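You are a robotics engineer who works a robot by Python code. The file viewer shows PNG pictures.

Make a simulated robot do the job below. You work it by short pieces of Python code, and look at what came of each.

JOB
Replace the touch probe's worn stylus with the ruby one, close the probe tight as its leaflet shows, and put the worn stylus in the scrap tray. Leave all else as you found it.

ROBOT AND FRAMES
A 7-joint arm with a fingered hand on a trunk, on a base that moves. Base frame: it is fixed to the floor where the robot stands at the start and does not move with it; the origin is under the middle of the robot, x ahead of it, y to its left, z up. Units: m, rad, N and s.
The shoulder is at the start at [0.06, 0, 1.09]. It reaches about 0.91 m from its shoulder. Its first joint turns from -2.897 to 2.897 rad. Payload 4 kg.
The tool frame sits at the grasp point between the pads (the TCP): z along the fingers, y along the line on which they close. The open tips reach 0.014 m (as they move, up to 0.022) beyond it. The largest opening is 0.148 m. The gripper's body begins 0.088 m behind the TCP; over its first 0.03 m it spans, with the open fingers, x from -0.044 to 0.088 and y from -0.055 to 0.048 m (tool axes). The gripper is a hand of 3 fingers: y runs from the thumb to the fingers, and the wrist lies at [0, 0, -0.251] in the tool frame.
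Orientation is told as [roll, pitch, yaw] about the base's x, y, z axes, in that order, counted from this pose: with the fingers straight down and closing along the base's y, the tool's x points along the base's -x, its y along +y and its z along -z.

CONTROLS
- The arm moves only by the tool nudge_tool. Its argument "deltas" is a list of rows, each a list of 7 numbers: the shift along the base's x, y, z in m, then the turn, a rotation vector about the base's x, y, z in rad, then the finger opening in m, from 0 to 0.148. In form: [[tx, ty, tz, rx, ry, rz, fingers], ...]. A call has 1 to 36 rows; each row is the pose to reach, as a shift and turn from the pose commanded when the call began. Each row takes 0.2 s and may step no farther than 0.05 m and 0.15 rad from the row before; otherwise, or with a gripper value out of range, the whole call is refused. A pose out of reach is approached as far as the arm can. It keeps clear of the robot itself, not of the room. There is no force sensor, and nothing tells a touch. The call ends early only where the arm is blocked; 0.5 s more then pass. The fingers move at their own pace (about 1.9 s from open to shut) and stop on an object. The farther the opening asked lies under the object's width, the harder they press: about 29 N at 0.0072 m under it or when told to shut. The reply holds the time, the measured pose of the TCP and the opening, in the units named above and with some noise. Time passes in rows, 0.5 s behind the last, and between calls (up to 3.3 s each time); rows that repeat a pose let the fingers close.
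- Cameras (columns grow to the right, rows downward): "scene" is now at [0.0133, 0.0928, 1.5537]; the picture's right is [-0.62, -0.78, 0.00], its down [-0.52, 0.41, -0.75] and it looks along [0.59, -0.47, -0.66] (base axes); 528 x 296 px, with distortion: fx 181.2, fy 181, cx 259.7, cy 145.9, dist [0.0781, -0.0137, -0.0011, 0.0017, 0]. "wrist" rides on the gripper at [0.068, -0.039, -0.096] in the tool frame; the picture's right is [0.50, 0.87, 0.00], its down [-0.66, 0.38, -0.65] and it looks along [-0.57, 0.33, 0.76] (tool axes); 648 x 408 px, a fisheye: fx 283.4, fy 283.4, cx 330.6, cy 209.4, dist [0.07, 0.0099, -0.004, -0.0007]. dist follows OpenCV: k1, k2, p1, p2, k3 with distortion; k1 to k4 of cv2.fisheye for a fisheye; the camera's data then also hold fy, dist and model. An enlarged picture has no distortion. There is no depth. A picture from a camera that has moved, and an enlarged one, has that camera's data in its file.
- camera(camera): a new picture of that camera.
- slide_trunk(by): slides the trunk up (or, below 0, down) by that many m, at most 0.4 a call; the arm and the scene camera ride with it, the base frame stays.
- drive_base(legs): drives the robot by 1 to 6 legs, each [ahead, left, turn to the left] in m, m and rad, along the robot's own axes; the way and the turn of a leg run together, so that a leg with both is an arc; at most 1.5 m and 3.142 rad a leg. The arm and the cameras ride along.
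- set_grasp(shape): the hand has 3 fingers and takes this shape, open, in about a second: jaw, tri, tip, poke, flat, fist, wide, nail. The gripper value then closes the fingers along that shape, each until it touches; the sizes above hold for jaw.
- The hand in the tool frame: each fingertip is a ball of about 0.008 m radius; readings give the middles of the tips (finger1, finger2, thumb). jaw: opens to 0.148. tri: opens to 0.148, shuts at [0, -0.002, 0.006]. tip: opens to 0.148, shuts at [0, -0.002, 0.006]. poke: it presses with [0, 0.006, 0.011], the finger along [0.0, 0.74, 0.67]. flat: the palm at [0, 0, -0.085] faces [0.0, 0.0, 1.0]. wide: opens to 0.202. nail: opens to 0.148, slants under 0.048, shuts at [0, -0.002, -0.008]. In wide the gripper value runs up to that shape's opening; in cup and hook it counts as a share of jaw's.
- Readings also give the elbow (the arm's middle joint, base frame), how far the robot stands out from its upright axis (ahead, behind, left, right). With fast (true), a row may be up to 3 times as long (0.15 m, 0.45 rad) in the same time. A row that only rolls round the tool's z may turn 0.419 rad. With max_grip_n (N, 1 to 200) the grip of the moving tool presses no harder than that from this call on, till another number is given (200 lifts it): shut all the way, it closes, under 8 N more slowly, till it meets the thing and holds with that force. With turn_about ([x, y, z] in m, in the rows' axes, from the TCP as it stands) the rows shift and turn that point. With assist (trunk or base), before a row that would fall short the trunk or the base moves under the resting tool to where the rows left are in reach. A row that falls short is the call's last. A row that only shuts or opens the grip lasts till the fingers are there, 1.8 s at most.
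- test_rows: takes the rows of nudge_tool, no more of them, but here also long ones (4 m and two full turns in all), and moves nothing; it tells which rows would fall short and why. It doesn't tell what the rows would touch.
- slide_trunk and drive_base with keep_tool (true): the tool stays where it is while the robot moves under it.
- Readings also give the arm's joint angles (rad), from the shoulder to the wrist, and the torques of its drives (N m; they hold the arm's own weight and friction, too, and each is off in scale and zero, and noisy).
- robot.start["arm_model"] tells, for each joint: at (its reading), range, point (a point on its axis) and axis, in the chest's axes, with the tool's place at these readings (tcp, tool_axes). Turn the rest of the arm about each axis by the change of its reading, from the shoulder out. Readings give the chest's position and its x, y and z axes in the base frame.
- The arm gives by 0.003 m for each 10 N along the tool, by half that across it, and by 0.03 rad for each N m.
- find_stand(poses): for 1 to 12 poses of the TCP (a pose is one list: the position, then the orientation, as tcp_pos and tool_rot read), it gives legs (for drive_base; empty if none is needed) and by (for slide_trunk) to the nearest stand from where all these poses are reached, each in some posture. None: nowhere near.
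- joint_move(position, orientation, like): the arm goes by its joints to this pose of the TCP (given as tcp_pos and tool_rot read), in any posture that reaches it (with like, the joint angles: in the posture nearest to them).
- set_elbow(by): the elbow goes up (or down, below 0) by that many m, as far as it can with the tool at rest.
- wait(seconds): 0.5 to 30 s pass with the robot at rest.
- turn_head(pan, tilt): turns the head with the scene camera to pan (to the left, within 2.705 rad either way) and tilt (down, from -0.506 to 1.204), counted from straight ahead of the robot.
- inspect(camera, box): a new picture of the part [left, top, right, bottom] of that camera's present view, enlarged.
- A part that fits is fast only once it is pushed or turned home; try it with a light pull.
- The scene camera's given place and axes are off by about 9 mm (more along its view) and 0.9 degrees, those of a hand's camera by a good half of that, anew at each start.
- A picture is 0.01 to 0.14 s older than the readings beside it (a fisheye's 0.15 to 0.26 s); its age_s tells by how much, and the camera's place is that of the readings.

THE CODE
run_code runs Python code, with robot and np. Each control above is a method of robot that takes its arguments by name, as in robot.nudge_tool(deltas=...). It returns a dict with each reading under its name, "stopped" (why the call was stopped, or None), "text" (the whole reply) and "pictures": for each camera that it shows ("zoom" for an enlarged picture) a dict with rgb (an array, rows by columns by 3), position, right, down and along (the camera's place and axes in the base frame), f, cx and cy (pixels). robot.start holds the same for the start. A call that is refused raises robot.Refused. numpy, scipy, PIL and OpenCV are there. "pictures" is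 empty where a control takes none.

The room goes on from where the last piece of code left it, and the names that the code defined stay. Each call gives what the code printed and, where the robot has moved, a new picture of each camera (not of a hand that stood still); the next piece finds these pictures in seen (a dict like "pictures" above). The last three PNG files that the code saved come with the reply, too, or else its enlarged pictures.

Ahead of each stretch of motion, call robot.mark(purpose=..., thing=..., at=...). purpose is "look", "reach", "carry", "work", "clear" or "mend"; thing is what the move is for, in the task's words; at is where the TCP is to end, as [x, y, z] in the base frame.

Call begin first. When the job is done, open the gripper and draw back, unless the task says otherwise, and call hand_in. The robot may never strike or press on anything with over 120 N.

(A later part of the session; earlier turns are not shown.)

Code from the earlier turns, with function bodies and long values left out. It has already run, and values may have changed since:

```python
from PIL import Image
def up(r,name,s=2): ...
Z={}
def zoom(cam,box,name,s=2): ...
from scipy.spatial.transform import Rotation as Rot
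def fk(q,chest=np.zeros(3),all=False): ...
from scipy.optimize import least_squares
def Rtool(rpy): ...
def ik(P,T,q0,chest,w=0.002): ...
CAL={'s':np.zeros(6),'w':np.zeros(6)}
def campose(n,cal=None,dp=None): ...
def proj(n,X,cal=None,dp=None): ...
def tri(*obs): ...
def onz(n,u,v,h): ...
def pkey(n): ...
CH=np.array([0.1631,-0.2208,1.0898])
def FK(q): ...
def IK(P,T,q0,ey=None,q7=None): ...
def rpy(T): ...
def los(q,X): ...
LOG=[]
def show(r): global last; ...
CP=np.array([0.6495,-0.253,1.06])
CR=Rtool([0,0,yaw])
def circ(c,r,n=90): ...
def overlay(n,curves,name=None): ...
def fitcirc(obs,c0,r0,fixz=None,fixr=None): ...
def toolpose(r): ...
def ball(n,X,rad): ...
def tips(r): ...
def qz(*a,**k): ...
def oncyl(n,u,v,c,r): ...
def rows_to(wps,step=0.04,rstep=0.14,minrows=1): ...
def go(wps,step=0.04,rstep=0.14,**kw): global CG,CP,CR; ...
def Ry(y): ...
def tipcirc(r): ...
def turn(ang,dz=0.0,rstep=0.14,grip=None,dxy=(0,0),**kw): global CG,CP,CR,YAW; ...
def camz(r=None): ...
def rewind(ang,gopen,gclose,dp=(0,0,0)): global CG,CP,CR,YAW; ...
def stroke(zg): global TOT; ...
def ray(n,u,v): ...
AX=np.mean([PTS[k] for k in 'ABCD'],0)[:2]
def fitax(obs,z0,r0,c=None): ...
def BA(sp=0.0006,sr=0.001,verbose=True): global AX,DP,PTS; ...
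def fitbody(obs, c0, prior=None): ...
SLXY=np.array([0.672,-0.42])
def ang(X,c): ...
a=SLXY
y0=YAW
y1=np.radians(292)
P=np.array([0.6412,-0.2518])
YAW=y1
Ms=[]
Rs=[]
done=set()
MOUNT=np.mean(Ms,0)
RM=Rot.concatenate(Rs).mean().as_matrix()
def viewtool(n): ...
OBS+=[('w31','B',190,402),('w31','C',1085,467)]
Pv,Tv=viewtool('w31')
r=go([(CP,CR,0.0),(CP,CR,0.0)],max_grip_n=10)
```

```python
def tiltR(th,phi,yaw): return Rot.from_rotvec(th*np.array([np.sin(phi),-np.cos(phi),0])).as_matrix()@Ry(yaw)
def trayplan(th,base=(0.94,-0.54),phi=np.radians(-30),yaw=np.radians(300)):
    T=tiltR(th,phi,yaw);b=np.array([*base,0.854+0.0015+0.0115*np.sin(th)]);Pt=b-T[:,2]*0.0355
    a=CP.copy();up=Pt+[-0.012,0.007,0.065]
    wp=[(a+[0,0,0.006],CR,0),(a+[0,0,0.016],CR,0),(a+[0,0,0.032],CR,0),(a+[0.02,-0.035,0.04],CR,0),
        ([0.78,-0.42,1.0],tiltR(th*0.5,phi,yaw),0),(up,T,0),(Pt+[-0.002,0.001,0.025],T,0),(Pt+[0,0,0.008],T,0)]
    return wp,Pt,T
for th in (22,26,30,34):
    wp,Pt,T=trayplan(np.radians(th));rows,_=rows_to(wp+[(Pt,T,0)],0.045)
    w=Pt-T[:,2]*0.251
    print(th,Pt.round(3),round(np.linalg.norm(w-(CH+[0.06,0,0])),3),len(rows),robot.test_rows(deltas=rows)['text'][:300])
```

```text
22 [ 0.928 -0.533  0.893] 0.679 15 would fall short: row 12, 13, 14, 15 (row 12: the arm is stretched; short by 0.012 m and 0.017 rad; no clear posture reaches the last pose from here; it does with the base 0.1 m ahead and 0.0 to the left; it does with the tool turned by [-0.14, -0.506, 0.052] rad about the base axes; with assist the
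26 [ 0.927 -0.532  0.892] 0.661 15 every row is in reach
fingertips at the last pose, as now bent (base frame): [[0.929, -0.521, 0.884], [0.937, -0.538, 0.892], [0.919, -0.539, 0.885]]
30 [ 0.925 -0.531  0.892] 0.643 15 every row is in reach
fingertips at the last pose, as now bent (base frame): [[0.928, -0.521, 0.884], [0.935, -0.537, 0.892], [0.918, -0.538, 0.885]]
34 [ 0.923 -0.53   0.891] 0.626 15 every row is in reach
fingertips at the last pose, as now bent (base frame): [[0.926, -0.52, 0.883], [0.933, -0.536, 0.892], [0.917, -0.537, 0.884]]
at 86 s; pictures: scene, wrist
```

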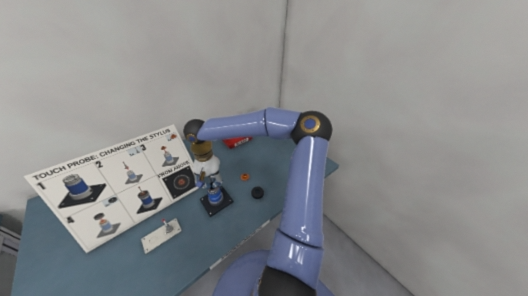

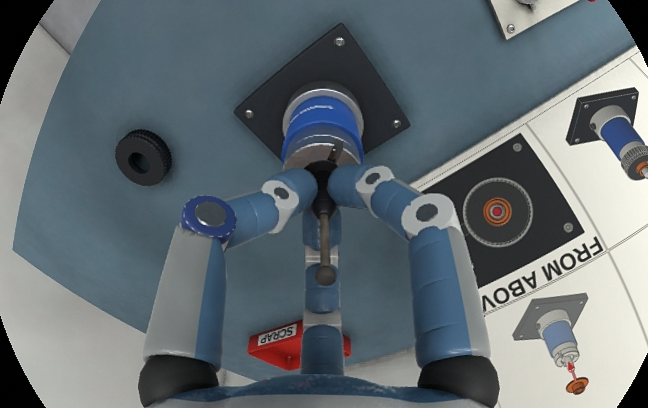

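```python
def rayT(n,u,v):
    z=Z[n];s=z['s'];u=(u+0.5)/s-0.5; v=(v+0.5)/s-0.5;c=CAL['w']
    d=RM@Rot.from_rotvec(c[3:]).as_matrix()@np.array([(u-z['cx'])/z['f'],(v-z['cy'])/z['f'],1])
    return MOUNT+RM@c[:3],d/np.linalg.norm(d)
def onplaneT(n,u,v,nv,d0):
    p,d=rayT(n,u,v);return p+d*(d0-p@nv)/(d@nv)
nv=np.array([1.,0,0])
for nm,(u,v),o in (('distal',(400,887),.011),('distal back',(285,860),.010),('mid back',(100,920),0.004),('tip low',(490,741),0.006),('tip in',(612,850),0.004)):print(nm,onplaneT('w32',u,v,nv,o).round(4))
e=np.array([.866,.5,0]);n1=np.array([.5,-.866,0])
for nm,(u,v),o in (('f1 distal',(935,800),.011),('f1 knuckle',(1260,1000),.012)):
    X=onplaneT('w32',u,v,n1,o);print(nm,round(X@e,4),round(X[2],4))
links=[(0.013,0.007,0.0105),(0.030,-0.003,0.0105),(0.040,-0.013,0.0105),(0.050,-0.026,0.012),(0.045,-0.06,0.012)]
def clear(Pt,T,dr=0.008):
    m=9;c=np.array([[0.8878,-0.4726],[0.8867,-0.6294],[1.0005,-0.6315],[1.0015,-0.4773]])
    rim=np.vstack([np.c_[np.linspace(c[i],c[(i+1)%4],60),np.full(60,z)] for i in range(4) for z in (0.885,0.875,0.865)])
    for d in ([0,-1,0],[.866,.5,0],[-.866,.5,0]):
        for (r0,z0,a),(r1,z1,b) in zip(links,links[1:]):
            for t in np.linspace(0,1,5):
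                X=Pt+T@(np.array(d)*(r0+(r1-r0)*t+dr*(z0>-0.02))+[0,0,z0+(z1-z0)*t]);m=min(m,np.linalg.norm(rim-X,axis=1).min()-a)
    return m
for base,th in (((0.94,-0.54),28),((0.948,-0.545),31),((0.955,-0.55),34)):
    wp,Pt,T=trayplan(np.radians(th),base);print(base,th,round(clear(Pt,T),4),round(np.linalg.norm(Pt-T[:,2]*0.251-(CH+[0.06,0,0])),3))
```

```text
distal [ 0.011  -0.0233 -0.0156]
distal back [ 0.01   -0.0308 -0.0165]
mid back [ 0.004  -0.0397 -0.0217]
tip low [ 0.006  -0.0169  0.0146]
tip in [ 0.004  -0.0041  0.0102]
f1 distal 0.0307 -0.0111
f1 knuckle 0.0448 -0.0408
(0.94, -0.54) 28 -0.0064 0.652
(0.948, -0.545) 31 -0.005 0.648
(0.955, -0.55) 34 -0.0041 0.643
at 86 s; pictures: none, as the robot has not moved
```

```python
links=[(0.012,0.006,0.0105),(0.027,-0.013,0.011),(0.045,-0.041,0.013),(0.04,-0.085,0.012)]
for base,th in (((0.94,-0.54),28),((0.948,-0.545),31),((0.955,-0.55),34)):
    wp,Pt,T=trayplan(np.radians(th),base);print(base,th,round(clear(Pt,T),4))
wp,Pt,T=trayplan(np.radians(30),(0.947,-0.543));cl=clear(Pt,T);print(cl,Pt)
rows,_=rows_to(wp,0.045);t=robot.test_rows(deltas=rows)['text'];print(t)
assert cl>0.003 and t.startswith('every')
robot.mark(purpose='carry',thing='worn stylus',at=Pt.round(3).tolist())
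r=go(wp+[(Pt+[0,0,0.005],T,0)],step=0.045);print(r['text'])
qz('wrist',[200,70,440,310],'w33');qz('scene',[170,166,258,216],'s20');qz('scene',[190,112,278,162],'s21')
```

```text
(0.94, -0.54) 28 0.0004
(0.948, -0.545) 31 0.0032
(0.955, -0.55) 34 0.0043
0.0031315570215006226 [ 0.93162805 -0.534125    0.8919939 ]
every row is in reach
fingertips at the last pose, as now bent (base frame): [[0.935, -0.524, 0.892], [0.942, -0.54, 0.9], [0.925, -0.541, 0.893]]
{'stopped': None, 'clock': 89.7, 'tcp_pos': [0.9306, -0.5345, 0.8975], 'tool_rot': [0.283, -0.446, -1.113], 'opening': 0.0073, 'fingertips': [[0.0112, 0.0059, 0.0048], [-0.0089, 0.0051, 0.0063], [-0.0004, -0.011, 0.0065]], 'joint angles': [0.679, 1.422, 1.218, 0.63, -1.442, 1.019, -0.541], 'joint torques': [-0.82, -20.95, 3.95, -3.48, -0.26, -0.59, -0.07]}
rows 16 err mm [-1.  -0.4  0.5] rot [ 0.002 -0.001 -0.001]
clock: 89.7
tcp_pos: [0.9306, -0.5345, 0.8975]
tool_rot: [0.283, -0.446, -1.113]
opening: 0.0073
shape: jaw
fingertips: [[0.0112, 0.0059, 0.0048], [-0.0089, 0.0051, 0.0063], [-0.0004, -0.011, 0.0065]]
joint angles: [0.679, 1.422, 1.218, 0.63, -1.442, 1.019, -0.541]
joint torques: [-0.82, -20.95, 3.95, -3.48, -0.26, -0.59, -0.07]
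elbow: [0.5034, -0.4063, 1.1286]
joints allow a turn about the tool's z of: [3.491, -2.443]
trunk travel left (down, up): [-0.525, 0.065]
robot x, y, heading: [0.1604, -0.2224, -0.012]
stands out: [0.802, 0.324, 0.329, 0.338]
chest position: [0.1633, -0.2204, 1.0916]
chest axes: [[1.0, -0.0075, -0.0002], [0.0075, 1.0, 0.0], [0.0002, 0.0, 1.0]]
head pan, tilt: [-0.67, 0.723]
at 90 s; pictures: scene, wrist, w33.png, s20.png, s21.png
```

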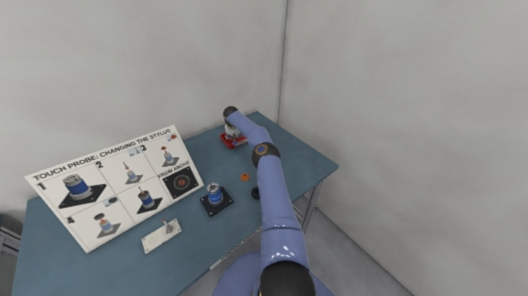

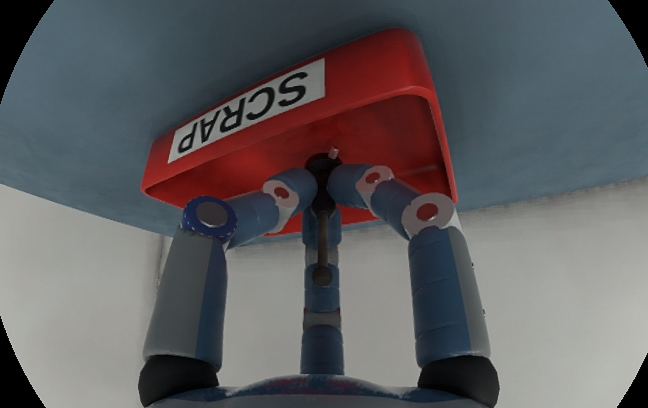

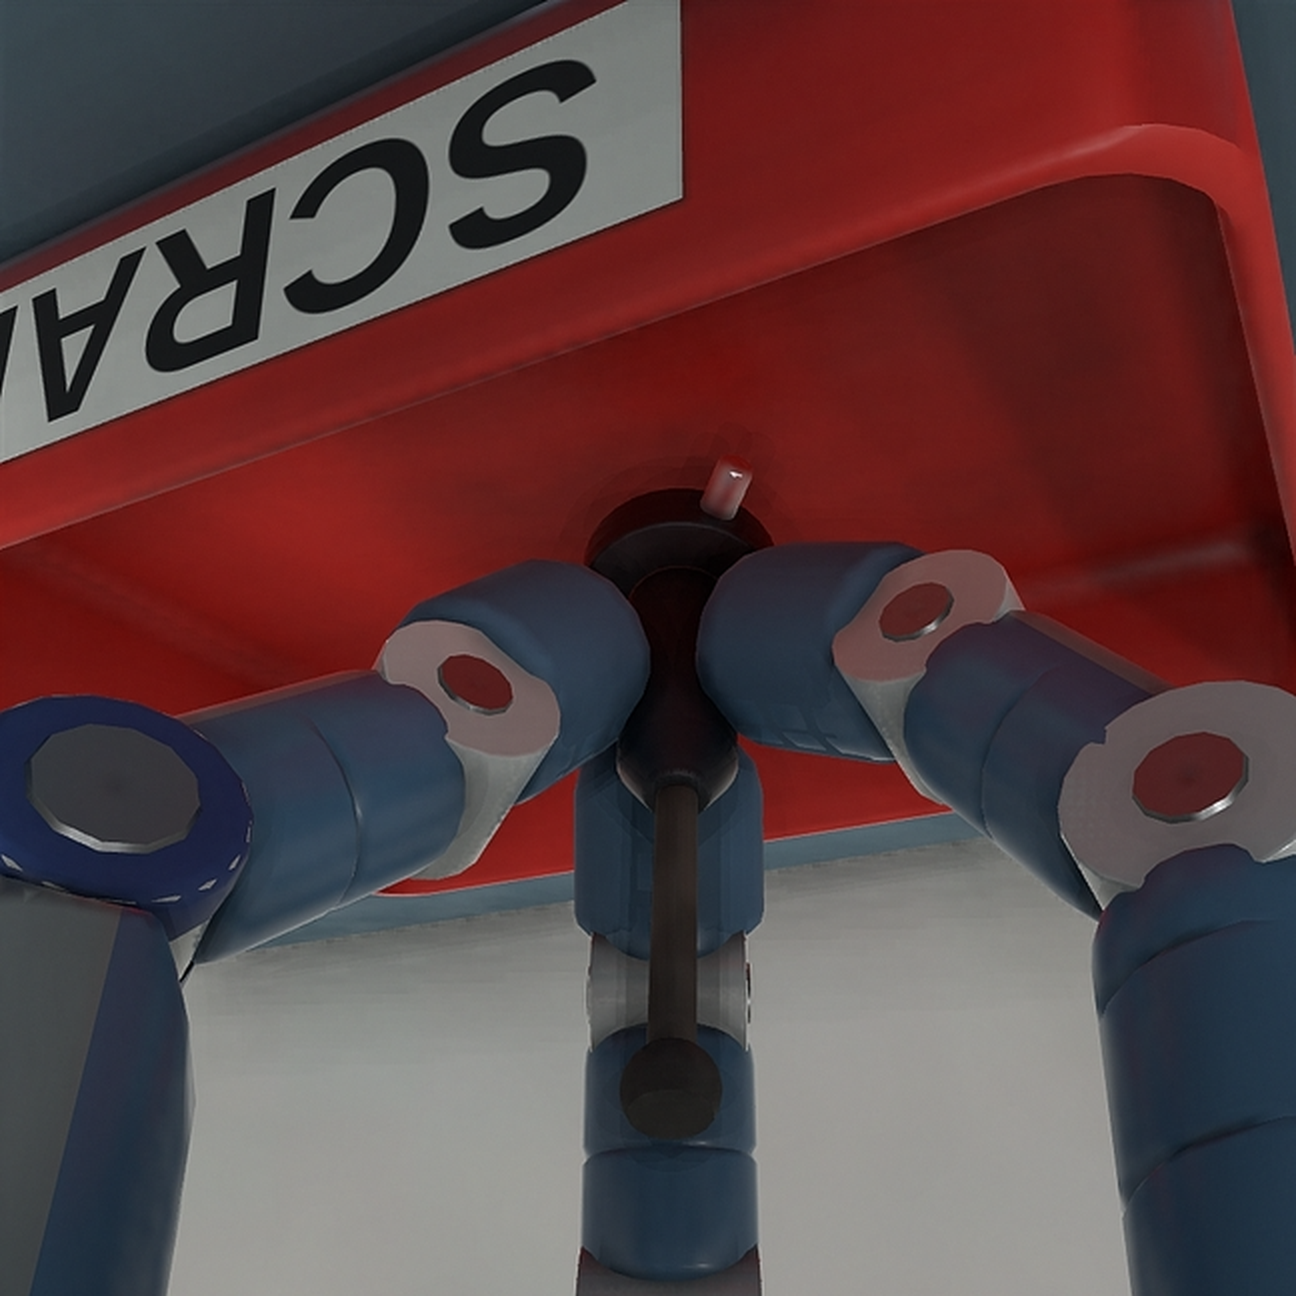

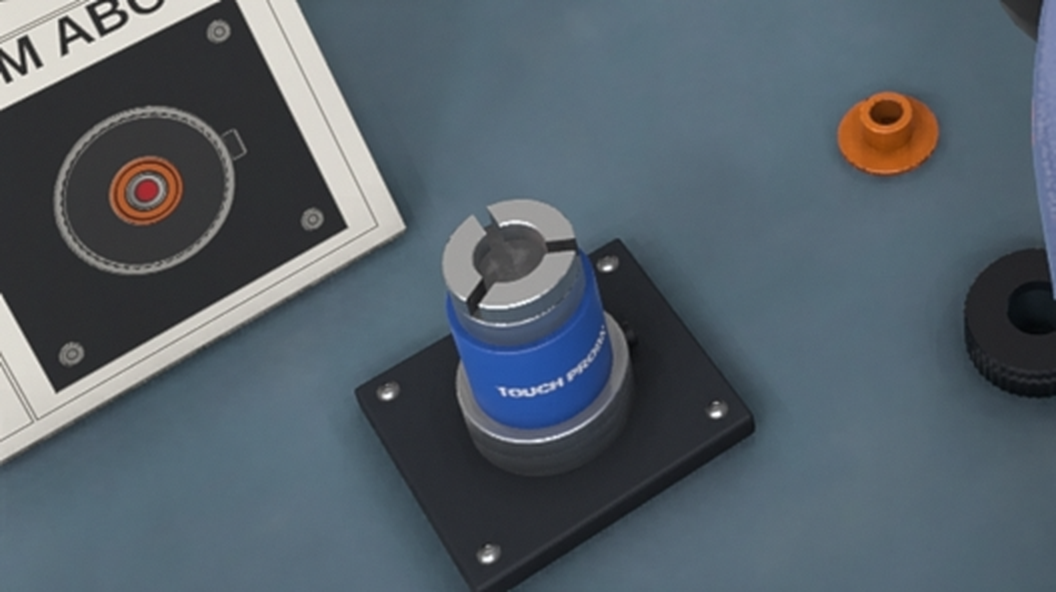

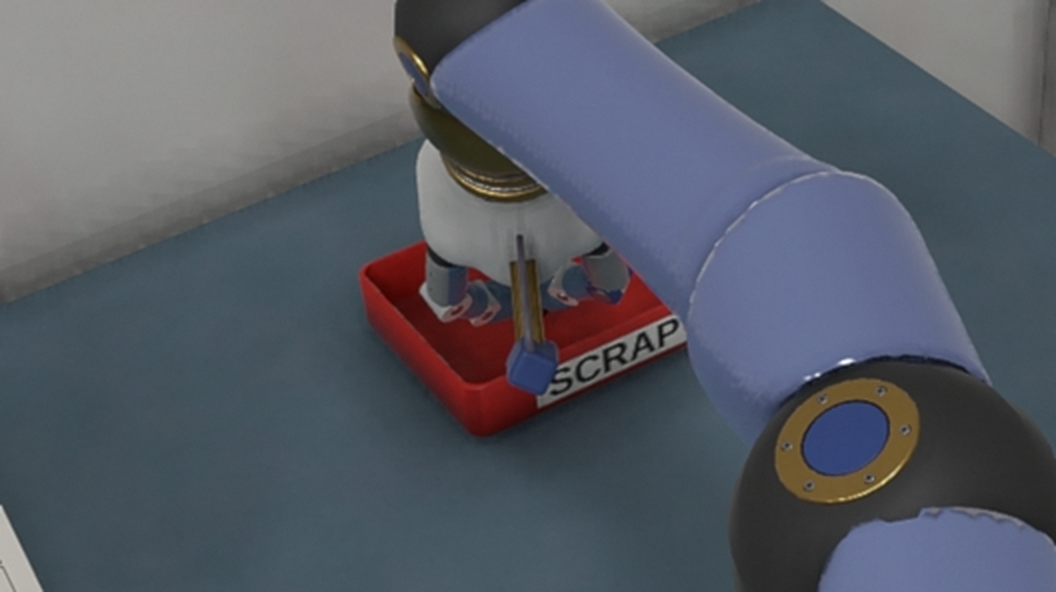

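```python
Pd=Pt+[0.001,-0.001,-0.0015]
r=go([(Pd+[0,0,0.002],T,0),(Pd,T,0)])
robot.mark(purpose='clear',thing='worn stylus',at=(Pd+[-0.008,0.005,0.07]).round(3).tolist())
r=go([(Pd,T,0.028),(Pd+[0,0,0.01],T,0.028),(Pd+[0,0,0.03],T,0.03),(Pd+[-0.002,0.001,0.055],T,0.03),(Pd+[-0.008,0.005,0.072],T,0.03)])
qz('wrist',[200,20,440,260],'w34')
```

```text
{'stopped': None, 'clock': 90.4, 'tcp_pos': [0.9313, -0.5346, 0.8915], 'tool_rot': [0.284, -0.444, -1.114], 'opening': 0.0073, 'fingertips': [[0.0112, 0.0059, 0.0048], [-0.0089, 0.0051, 0.0063], [-0.0004, -0.011, 0.0065]], 'joint angles': [0.665, 1.438, 1.215, 0.602, -1.438, 1.011, -0.555], 'joint torques': [0.07, -21.63, 3.93, -2.96, -0.33, -0.61, 0.01]}
rows 2 err mm [-1.3  0.5  1. ] rot [ 0.005 -0.001 -0.001]
{'stopped': None, 'clock': 92.9, 'tcp_pos': [0.9254, -0.5285, 0.9616], 'tool_rot': [0.282, -0.444, -1.115], 'opening': 0.0298, 'fingertips': [[0.0202, 0.0121, 0.0053], [-0.0207, 0.0116, 0.0062], [0.0002, -0.0232, 0.0062]], 'joint angles': [0.7, 1.332, 1.281, 0.665, -1.44, 1.117, -0.541], 'joint torques': [-0.25, -21.66, 4.85, -3.18, -0.26, -0.41, -0.07]}
rows 5 err mm [ 0.8  1.6 -0.9] rot [ 0.004  0.001 -0.003]
at 93 s; pictures: scene, wrist, w34.png
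```

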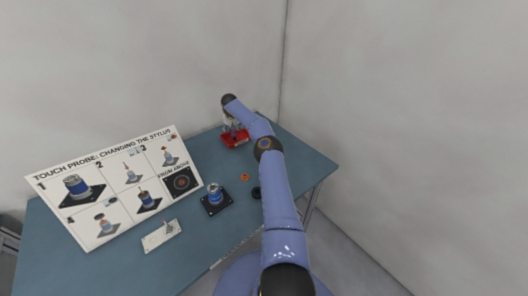

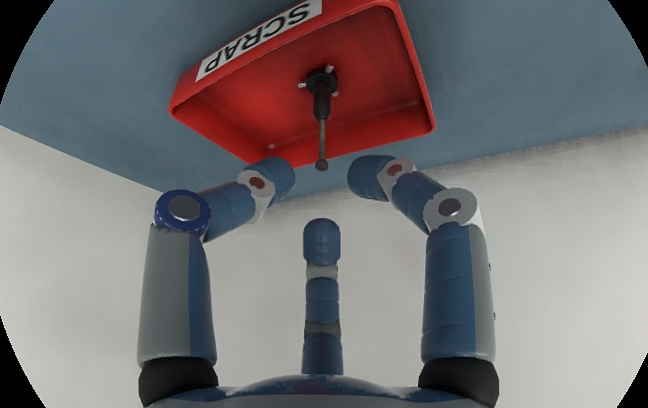

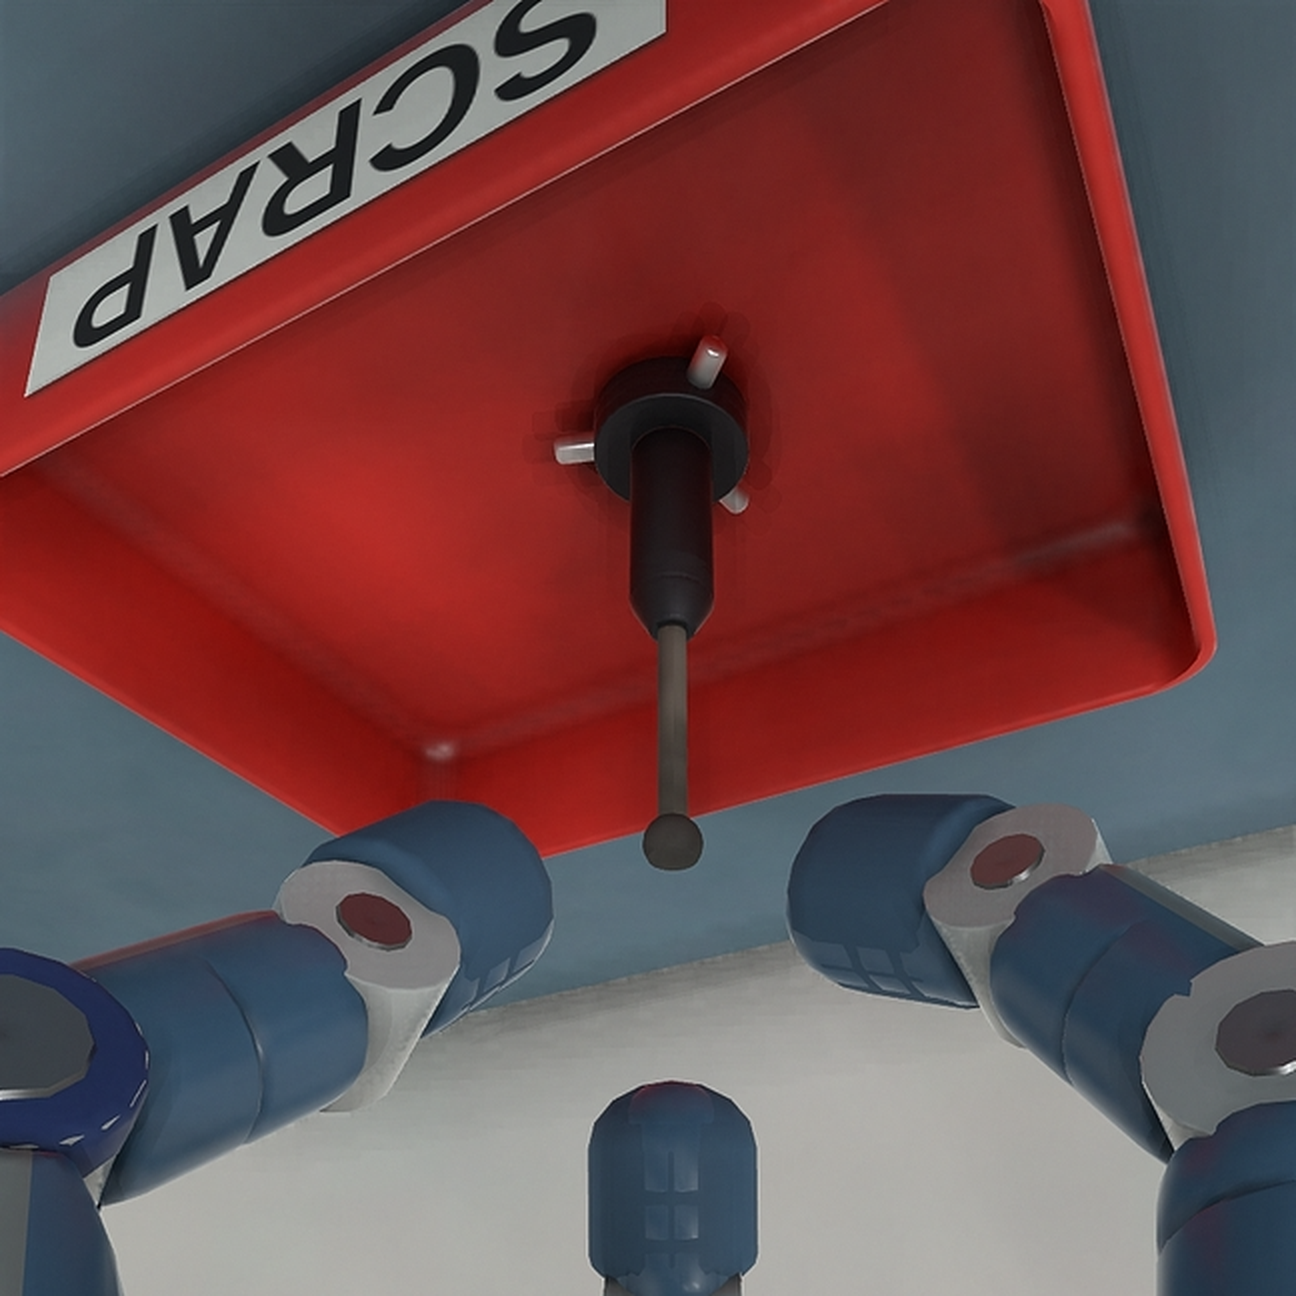

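```python
RB=np.array([0.6449,-0.0594]);YAW=np.radians(270);R1=Ry(YAW)
robot.mark(purpose='reach',thing='ruby stylus',at=[*RB,0.8865])
wp=[([0.88,-0.50,0.99],tiltR(np.radians(25),np.radians(-30),np.radians(297)),0.03),([0.76,-0.41,1.02],tiltR(np.radians(11),np.radians(-30),np.radians(288)),0.03),([0.665,-0.27,1.025],Ry(np.radians(278)),0.03),([0.645,-0.12,1.0],R1,0.03),([0.645,-0.068,0.975],R1,0.028),([*RB,0.95],R1,0.028),([*RB,0.92],R1,0.028),([*RB,0.903],R1,0.028),([*RB,0.90],R1,0.028),([*RB,0.8995],R1,0.028)]
print(robot.test_rows(deltas=rows_to(wp,0.047)[0])['text'])
r=go(wp,step=0.047)
qz('wrist',[200,40,440,280],'w35')
```

```text
every row is in reach
fingertips at the last pose, as now bent (base frame): [[0.657, -0.039, 0.893], [0.656, -0.079, 0.894], [0.622, -0.059, 0.893]]
{'stopped': None, 'clock': 97.3, 'tcp_pos': [0.6441, -0.059, 0.9], 'tool_rot': [0.0, -0.004, -1.573], 'opening': 0.0284, 'fingertips': [[0.019, 0.0115, 0.0062], [-0.0186, 0.0108, 0.0072], [0.0, -0.022, 0.0064]], 'joint angles': [0.469, 0.972, 1.232, 1.854, -1.037, 1.14, 1.155], 'joint torques': [-0.05, -12.82, 5.94, -4.07, -0.09, -0.16, 0.0]}
rows 21 err mm [-0.8  0.4  0.5] rot [-0.004  0.    -0.002]
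at 97 s; pictures: scene, wrist, w35.png
```

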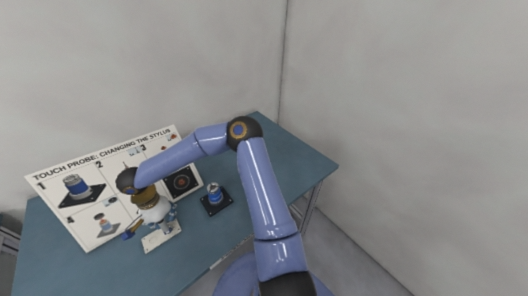

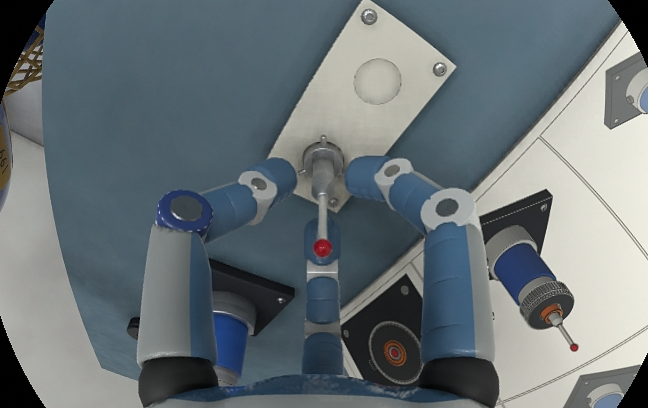

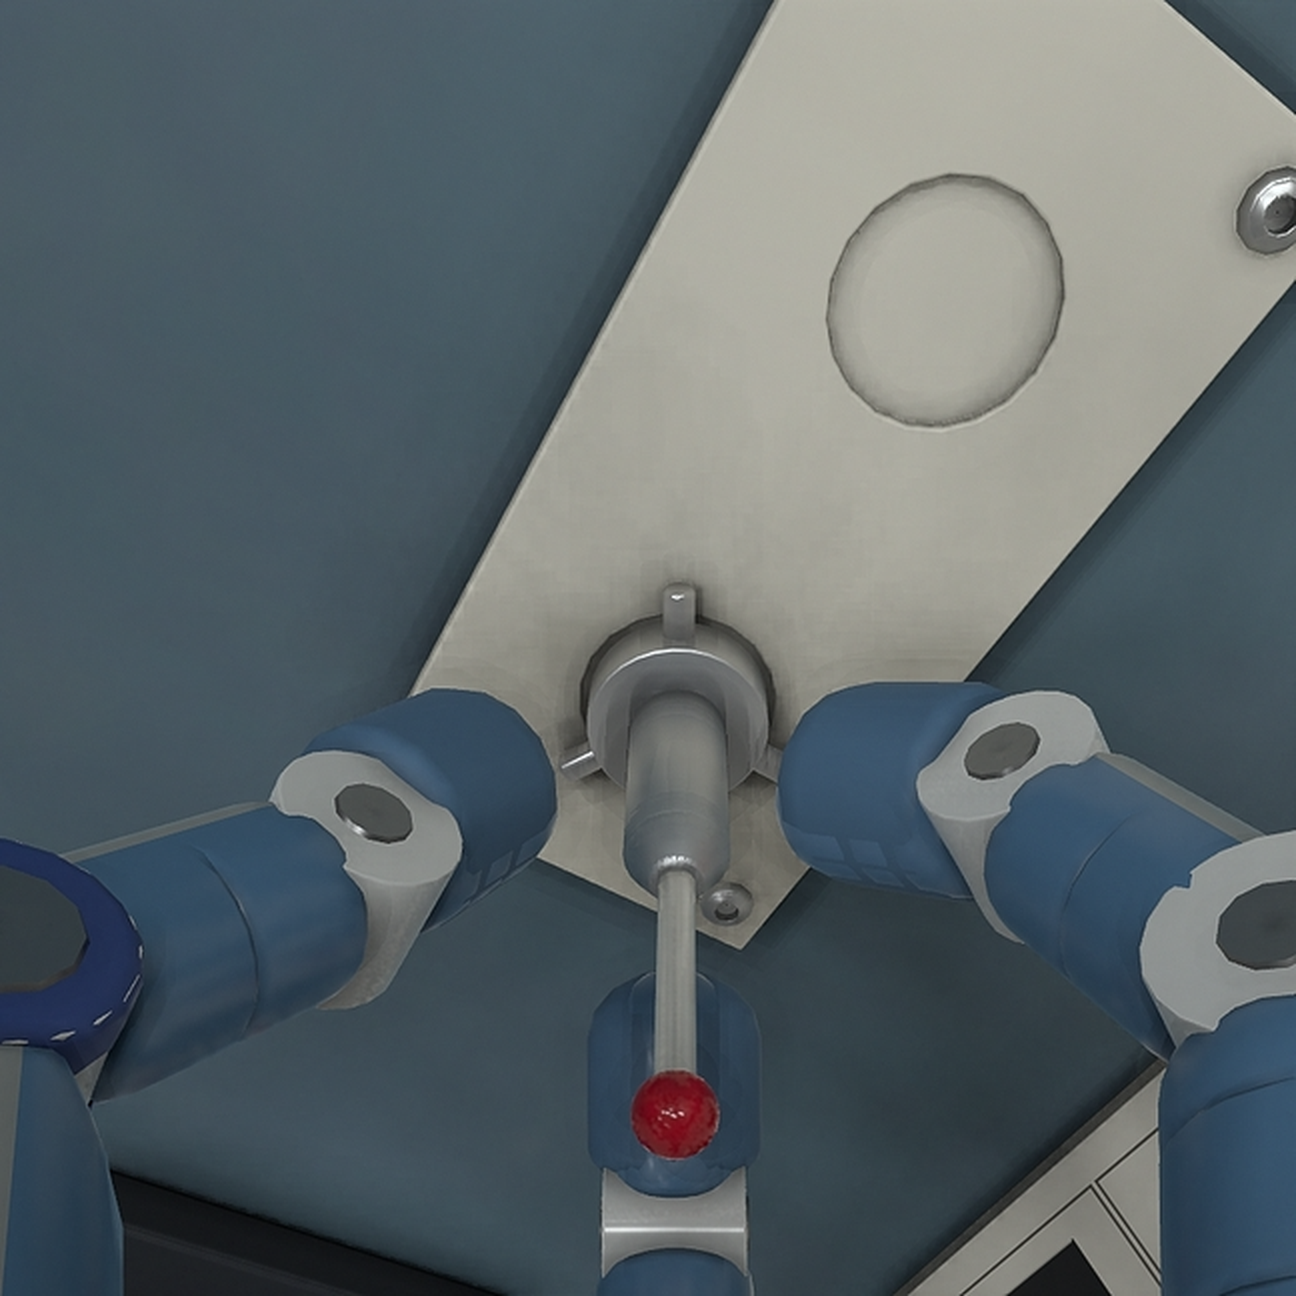

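```python
def fitsty(n,disc,ballpts,extra=()):
    """stylus pose in the tool frame: disc top centre (x,y,z) and lean; disc r 0.0114, ball 0.065 above it"""
    def res(x):
        a=np.array([x[3],x[4],-1]);a/=np.linalg.norm(a);o=[]
        for u,v,h,rr in [(u,v,0,.0113) for u,v in disc]+list(extra):
            p,d=rayT(n,u,v);c=x[:3]+a*h;X=p+d*((c-p)@a)/(d@a);o.append(np.linalg.norm(X-c)-rr)
        for u,v in ballpts:
            p,d=rayT(n,u,v);o.append(np.linalg.norm(np.cross(x[:3]+a*0.0649-p,d))-BR)
        return np.array(o)/0.00005
    s=least_squares(res,[0,0,.03,0,0],x_scale=[.001]*3+[.02]*2)
    return s.x.round(4),np.sqrt(np.diag(np.linalg.inv(s.jac.T@s.jac))).round(4),np.round(np.std(s.fun),2)
OBS+=[('w35','F',727,904),('w35','R',675,1114),('w35','H',1279,210)];BA()
Pv,Tv=viewtool('w35');print(Pv.round(4),rpy(Tv).round(4))
print('disc',fitcirc([('w35',587,721),('w35',768,721),('w35',678,649),('w35',625,788),('w35',731,788),('w35',615,670),('w35',741,670)],[*RB,.859],.0113,fixz=.8592))
p,d=ray('w35',632,1114);BR=np.linalg.norm(np.cross(PTS['R']-p,d));print('ball r',BR)
print('ruby in tool',Tv.T@(PTS['R']-Pv),Tv.T@(np.array([*PTS['R'][:2],.881])-Pv))
# where the fingers held the worn one: cone's start, both edges, tool z known
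for n,uv in (('w32',(650,1022)),('w33',(676,797)),('w31',(638,1012))):print(n,onplaneT(n,*uv,np.array([0,0,1.]),-0.0048).round(4))
print('w35',onplaneT('w35',677,878,np.array([0,0,1.]),Pv[2]-0.8906).round(4))
print('pin',ang(onz('w35',679,590,.8555),PTS['R']),ang(onz('w35',566,767,.8555),PTS['R']))
```

```text
cost 55.5 89 {'s': array([-0.0058,  0.0014,  0.0044,  0.0031, -0.0022,  0.0022]), 'w': array([ 0.0025, -0.0016, -0.0108,  0.0094,  0.0145,  0.005 ])}
{'A': [0.602, -0.2061, 0.8608], 'B': [0.6007, -0.2963, 0.8607], 'C': [0.6821, -0.2072, 0.8606], 'D': [0.6807, -0.2975, 0.8607], 'E': [0.6216, -0.0839, 0.8533], 'F': [0.6675, -0.0847, 0.8534], 'G': [0.6232, 0.0222, 0.8534], 'H': [0.6694, 0.0213, 0.8534], 'L1': [0.8829, -0.5954, 0.8568], 'L2': [0.8816, -0.5951, 0.8779], 'L3': [0.8871, -0.505, 0.8562], 'L4': [0.8861, -0.5046, 0.8771], 'R': [0.6449, -0.0592, 0.9237], 'T': [0.641, -0.2515, 1.0127]}
[]
dp last [ 0.7  0.7  1.  -0.  -0.2  0.7] AX [ 0.6414 -0.2518]
[ 0.6436 -0.0593  0.899 ] [ 7.0000e-04 -3.4000e-03 -1.5725e+00]
disc (array([ 0.6448, -0.0593,  0.8592,  0.0113]), np.float64(8e-05))
ball r 0.0038399575658299824
ruby in tool [ 9.75944447e-05  1.32601538e-03 -2.46671568e-02] [0.00024458 0.00129496 0.01804848]
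w32 [ 0.0003  0.0018 -0.0048]
w33 [ 0.0001  0.0014 -0.0048]
w31 [ 0.0007  0.0005 -0.0048]
w35 [0.0008 0.0009 0.0084]
pin (119.6, 0.0171) (238.0, 0.017)
at 97 s; pictures: none, as the robot has not moved
```

```python
G=RB+[-0.0003,0.0001]
r=go([([*G,0.890],CR,0.028),([*G,0.886],CR,0.028),([*G,0.886],CR,0.0),([*G,0.886],CR,0.0)],max_grip_n=10);print(tipcirc(r))
qz('wrist',[235,110,415,290],'w36')
```

```text
{'stopped': None, 'clock': 99.7, 'tcp_pos': [0.6444, -0.0596, 0.8848], 'tool_rot': [0.001, -0.004, -1.573], 'opening': 0.0076, 'fingertips': [[0.0102, 0.0056, 0.0058], [-0.0108, 0.0072, 0.0053], [0.0008, -0.0103, 0.0058]], 'joint angles': [0.456, 0.99, 1.203, 1.857, -1.058, 1.114, 1.166], 'joint torques': [-0.38, -13.61, 6.54, -3.76, -0.02, -0.07, -0.01]}
rows 4 err mm [-0.2 -0.3 -1.2] rot [-0.004 -0.001 -0.002]
('centre tool', array([-0.0007,  0.0013]), 'r', 0.0037, 'world', array([ 0.6457, -0.0603,  0.8792]))
at 100 s; pictures: scene, wrist, w36.png
```

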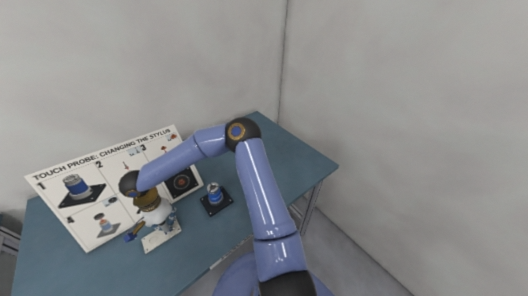

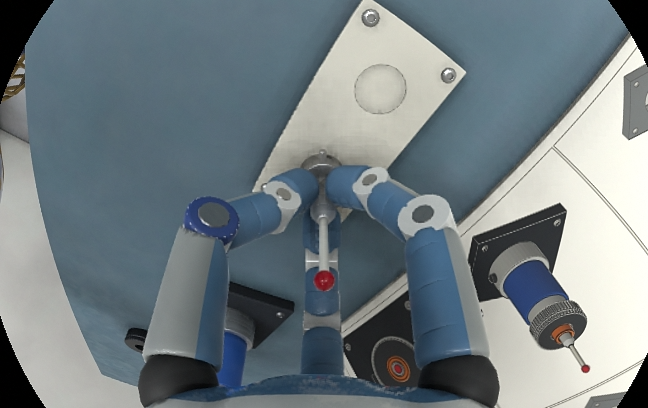

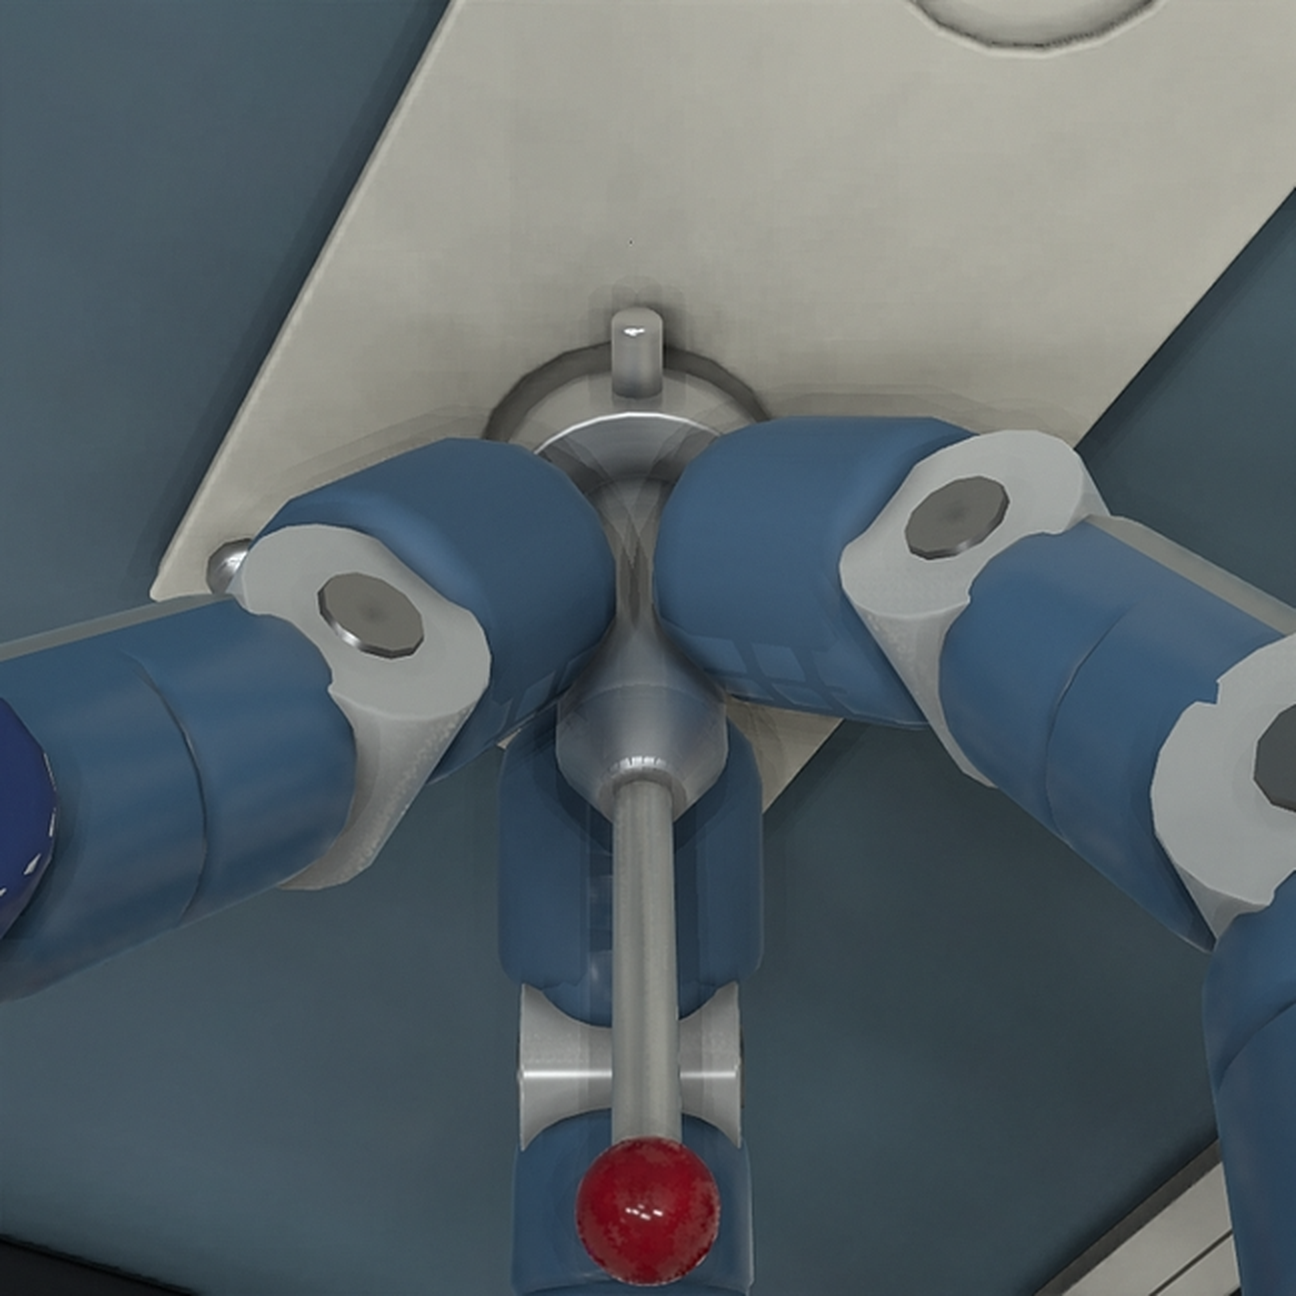

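```python
robot.mark(purpose='carry',thing='ruby stylus',at=[*AX,0.975])
Q=AX+[-0.0008,0.0003];a=G
wp=[([*a,0.892],CR,0),([*a,0.91],CR,0),([*(a+(Q-a)*0.12),0.95],CR,0),([*(a+(Q-a)*0.45),0.995],CR,0),([*(a+(Q-a)*0.85),1.008],CR,0),([*Q,1.0],CR,0),([*Q,0.992],CR,0),([*Q,0.990],CR,0),([*Q,0.9897],CR,0)]
r=go(wp);print(tipcirc(r))
qz('wrist',[215,25,445,255],'w37');qz('wrist',[268,115,376,223],'w37b');qz('wrist',[235,110,415,300],'w37c');qz('scene',[170,166,258,216],'s22')
Image.open('s22.png').crop((380,40,680,340)).resize((1200,1200),Image.LANCZOS).save('s22c.png')
for n in ('w37','w37b'):Image.open(n+'.png').save('v_'+n+'.png')
```

```text
{'stopped': None, 'clock': 102.5, 'tcp_pos': [0.6422, -0.2525, 0.9888], 'tool_rot': [0.001, -0.004, -1.573], 'opening': 0.0075, 'fingertips': [[0.0102, 0.0056, 0.0058], [-0.0108, 0.0072, 0.0053], [0.0008, -0.0103, 0.0058]], 'joint angles': [1.073, 0.888, 1.501, 1.897, -0.93, 1.316, 0.71], 'joint torques': [-0.39, -11.1, 6.16, -4.77, 0.0, -0.02, -0.03]}
rows 12 err mm [ 1.6 -1.  -0.9] rot [-0.004 -0.001 -0.002]
('centre tool', array([-0.0007,  0.0013]), 'r', 0.0037, 'world', array([ 0.6435, -0.2532,  0.9832]))
at 103 s; pictures: scene, wrist, s22c.png, v_w37.png, v_w37b.png
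```

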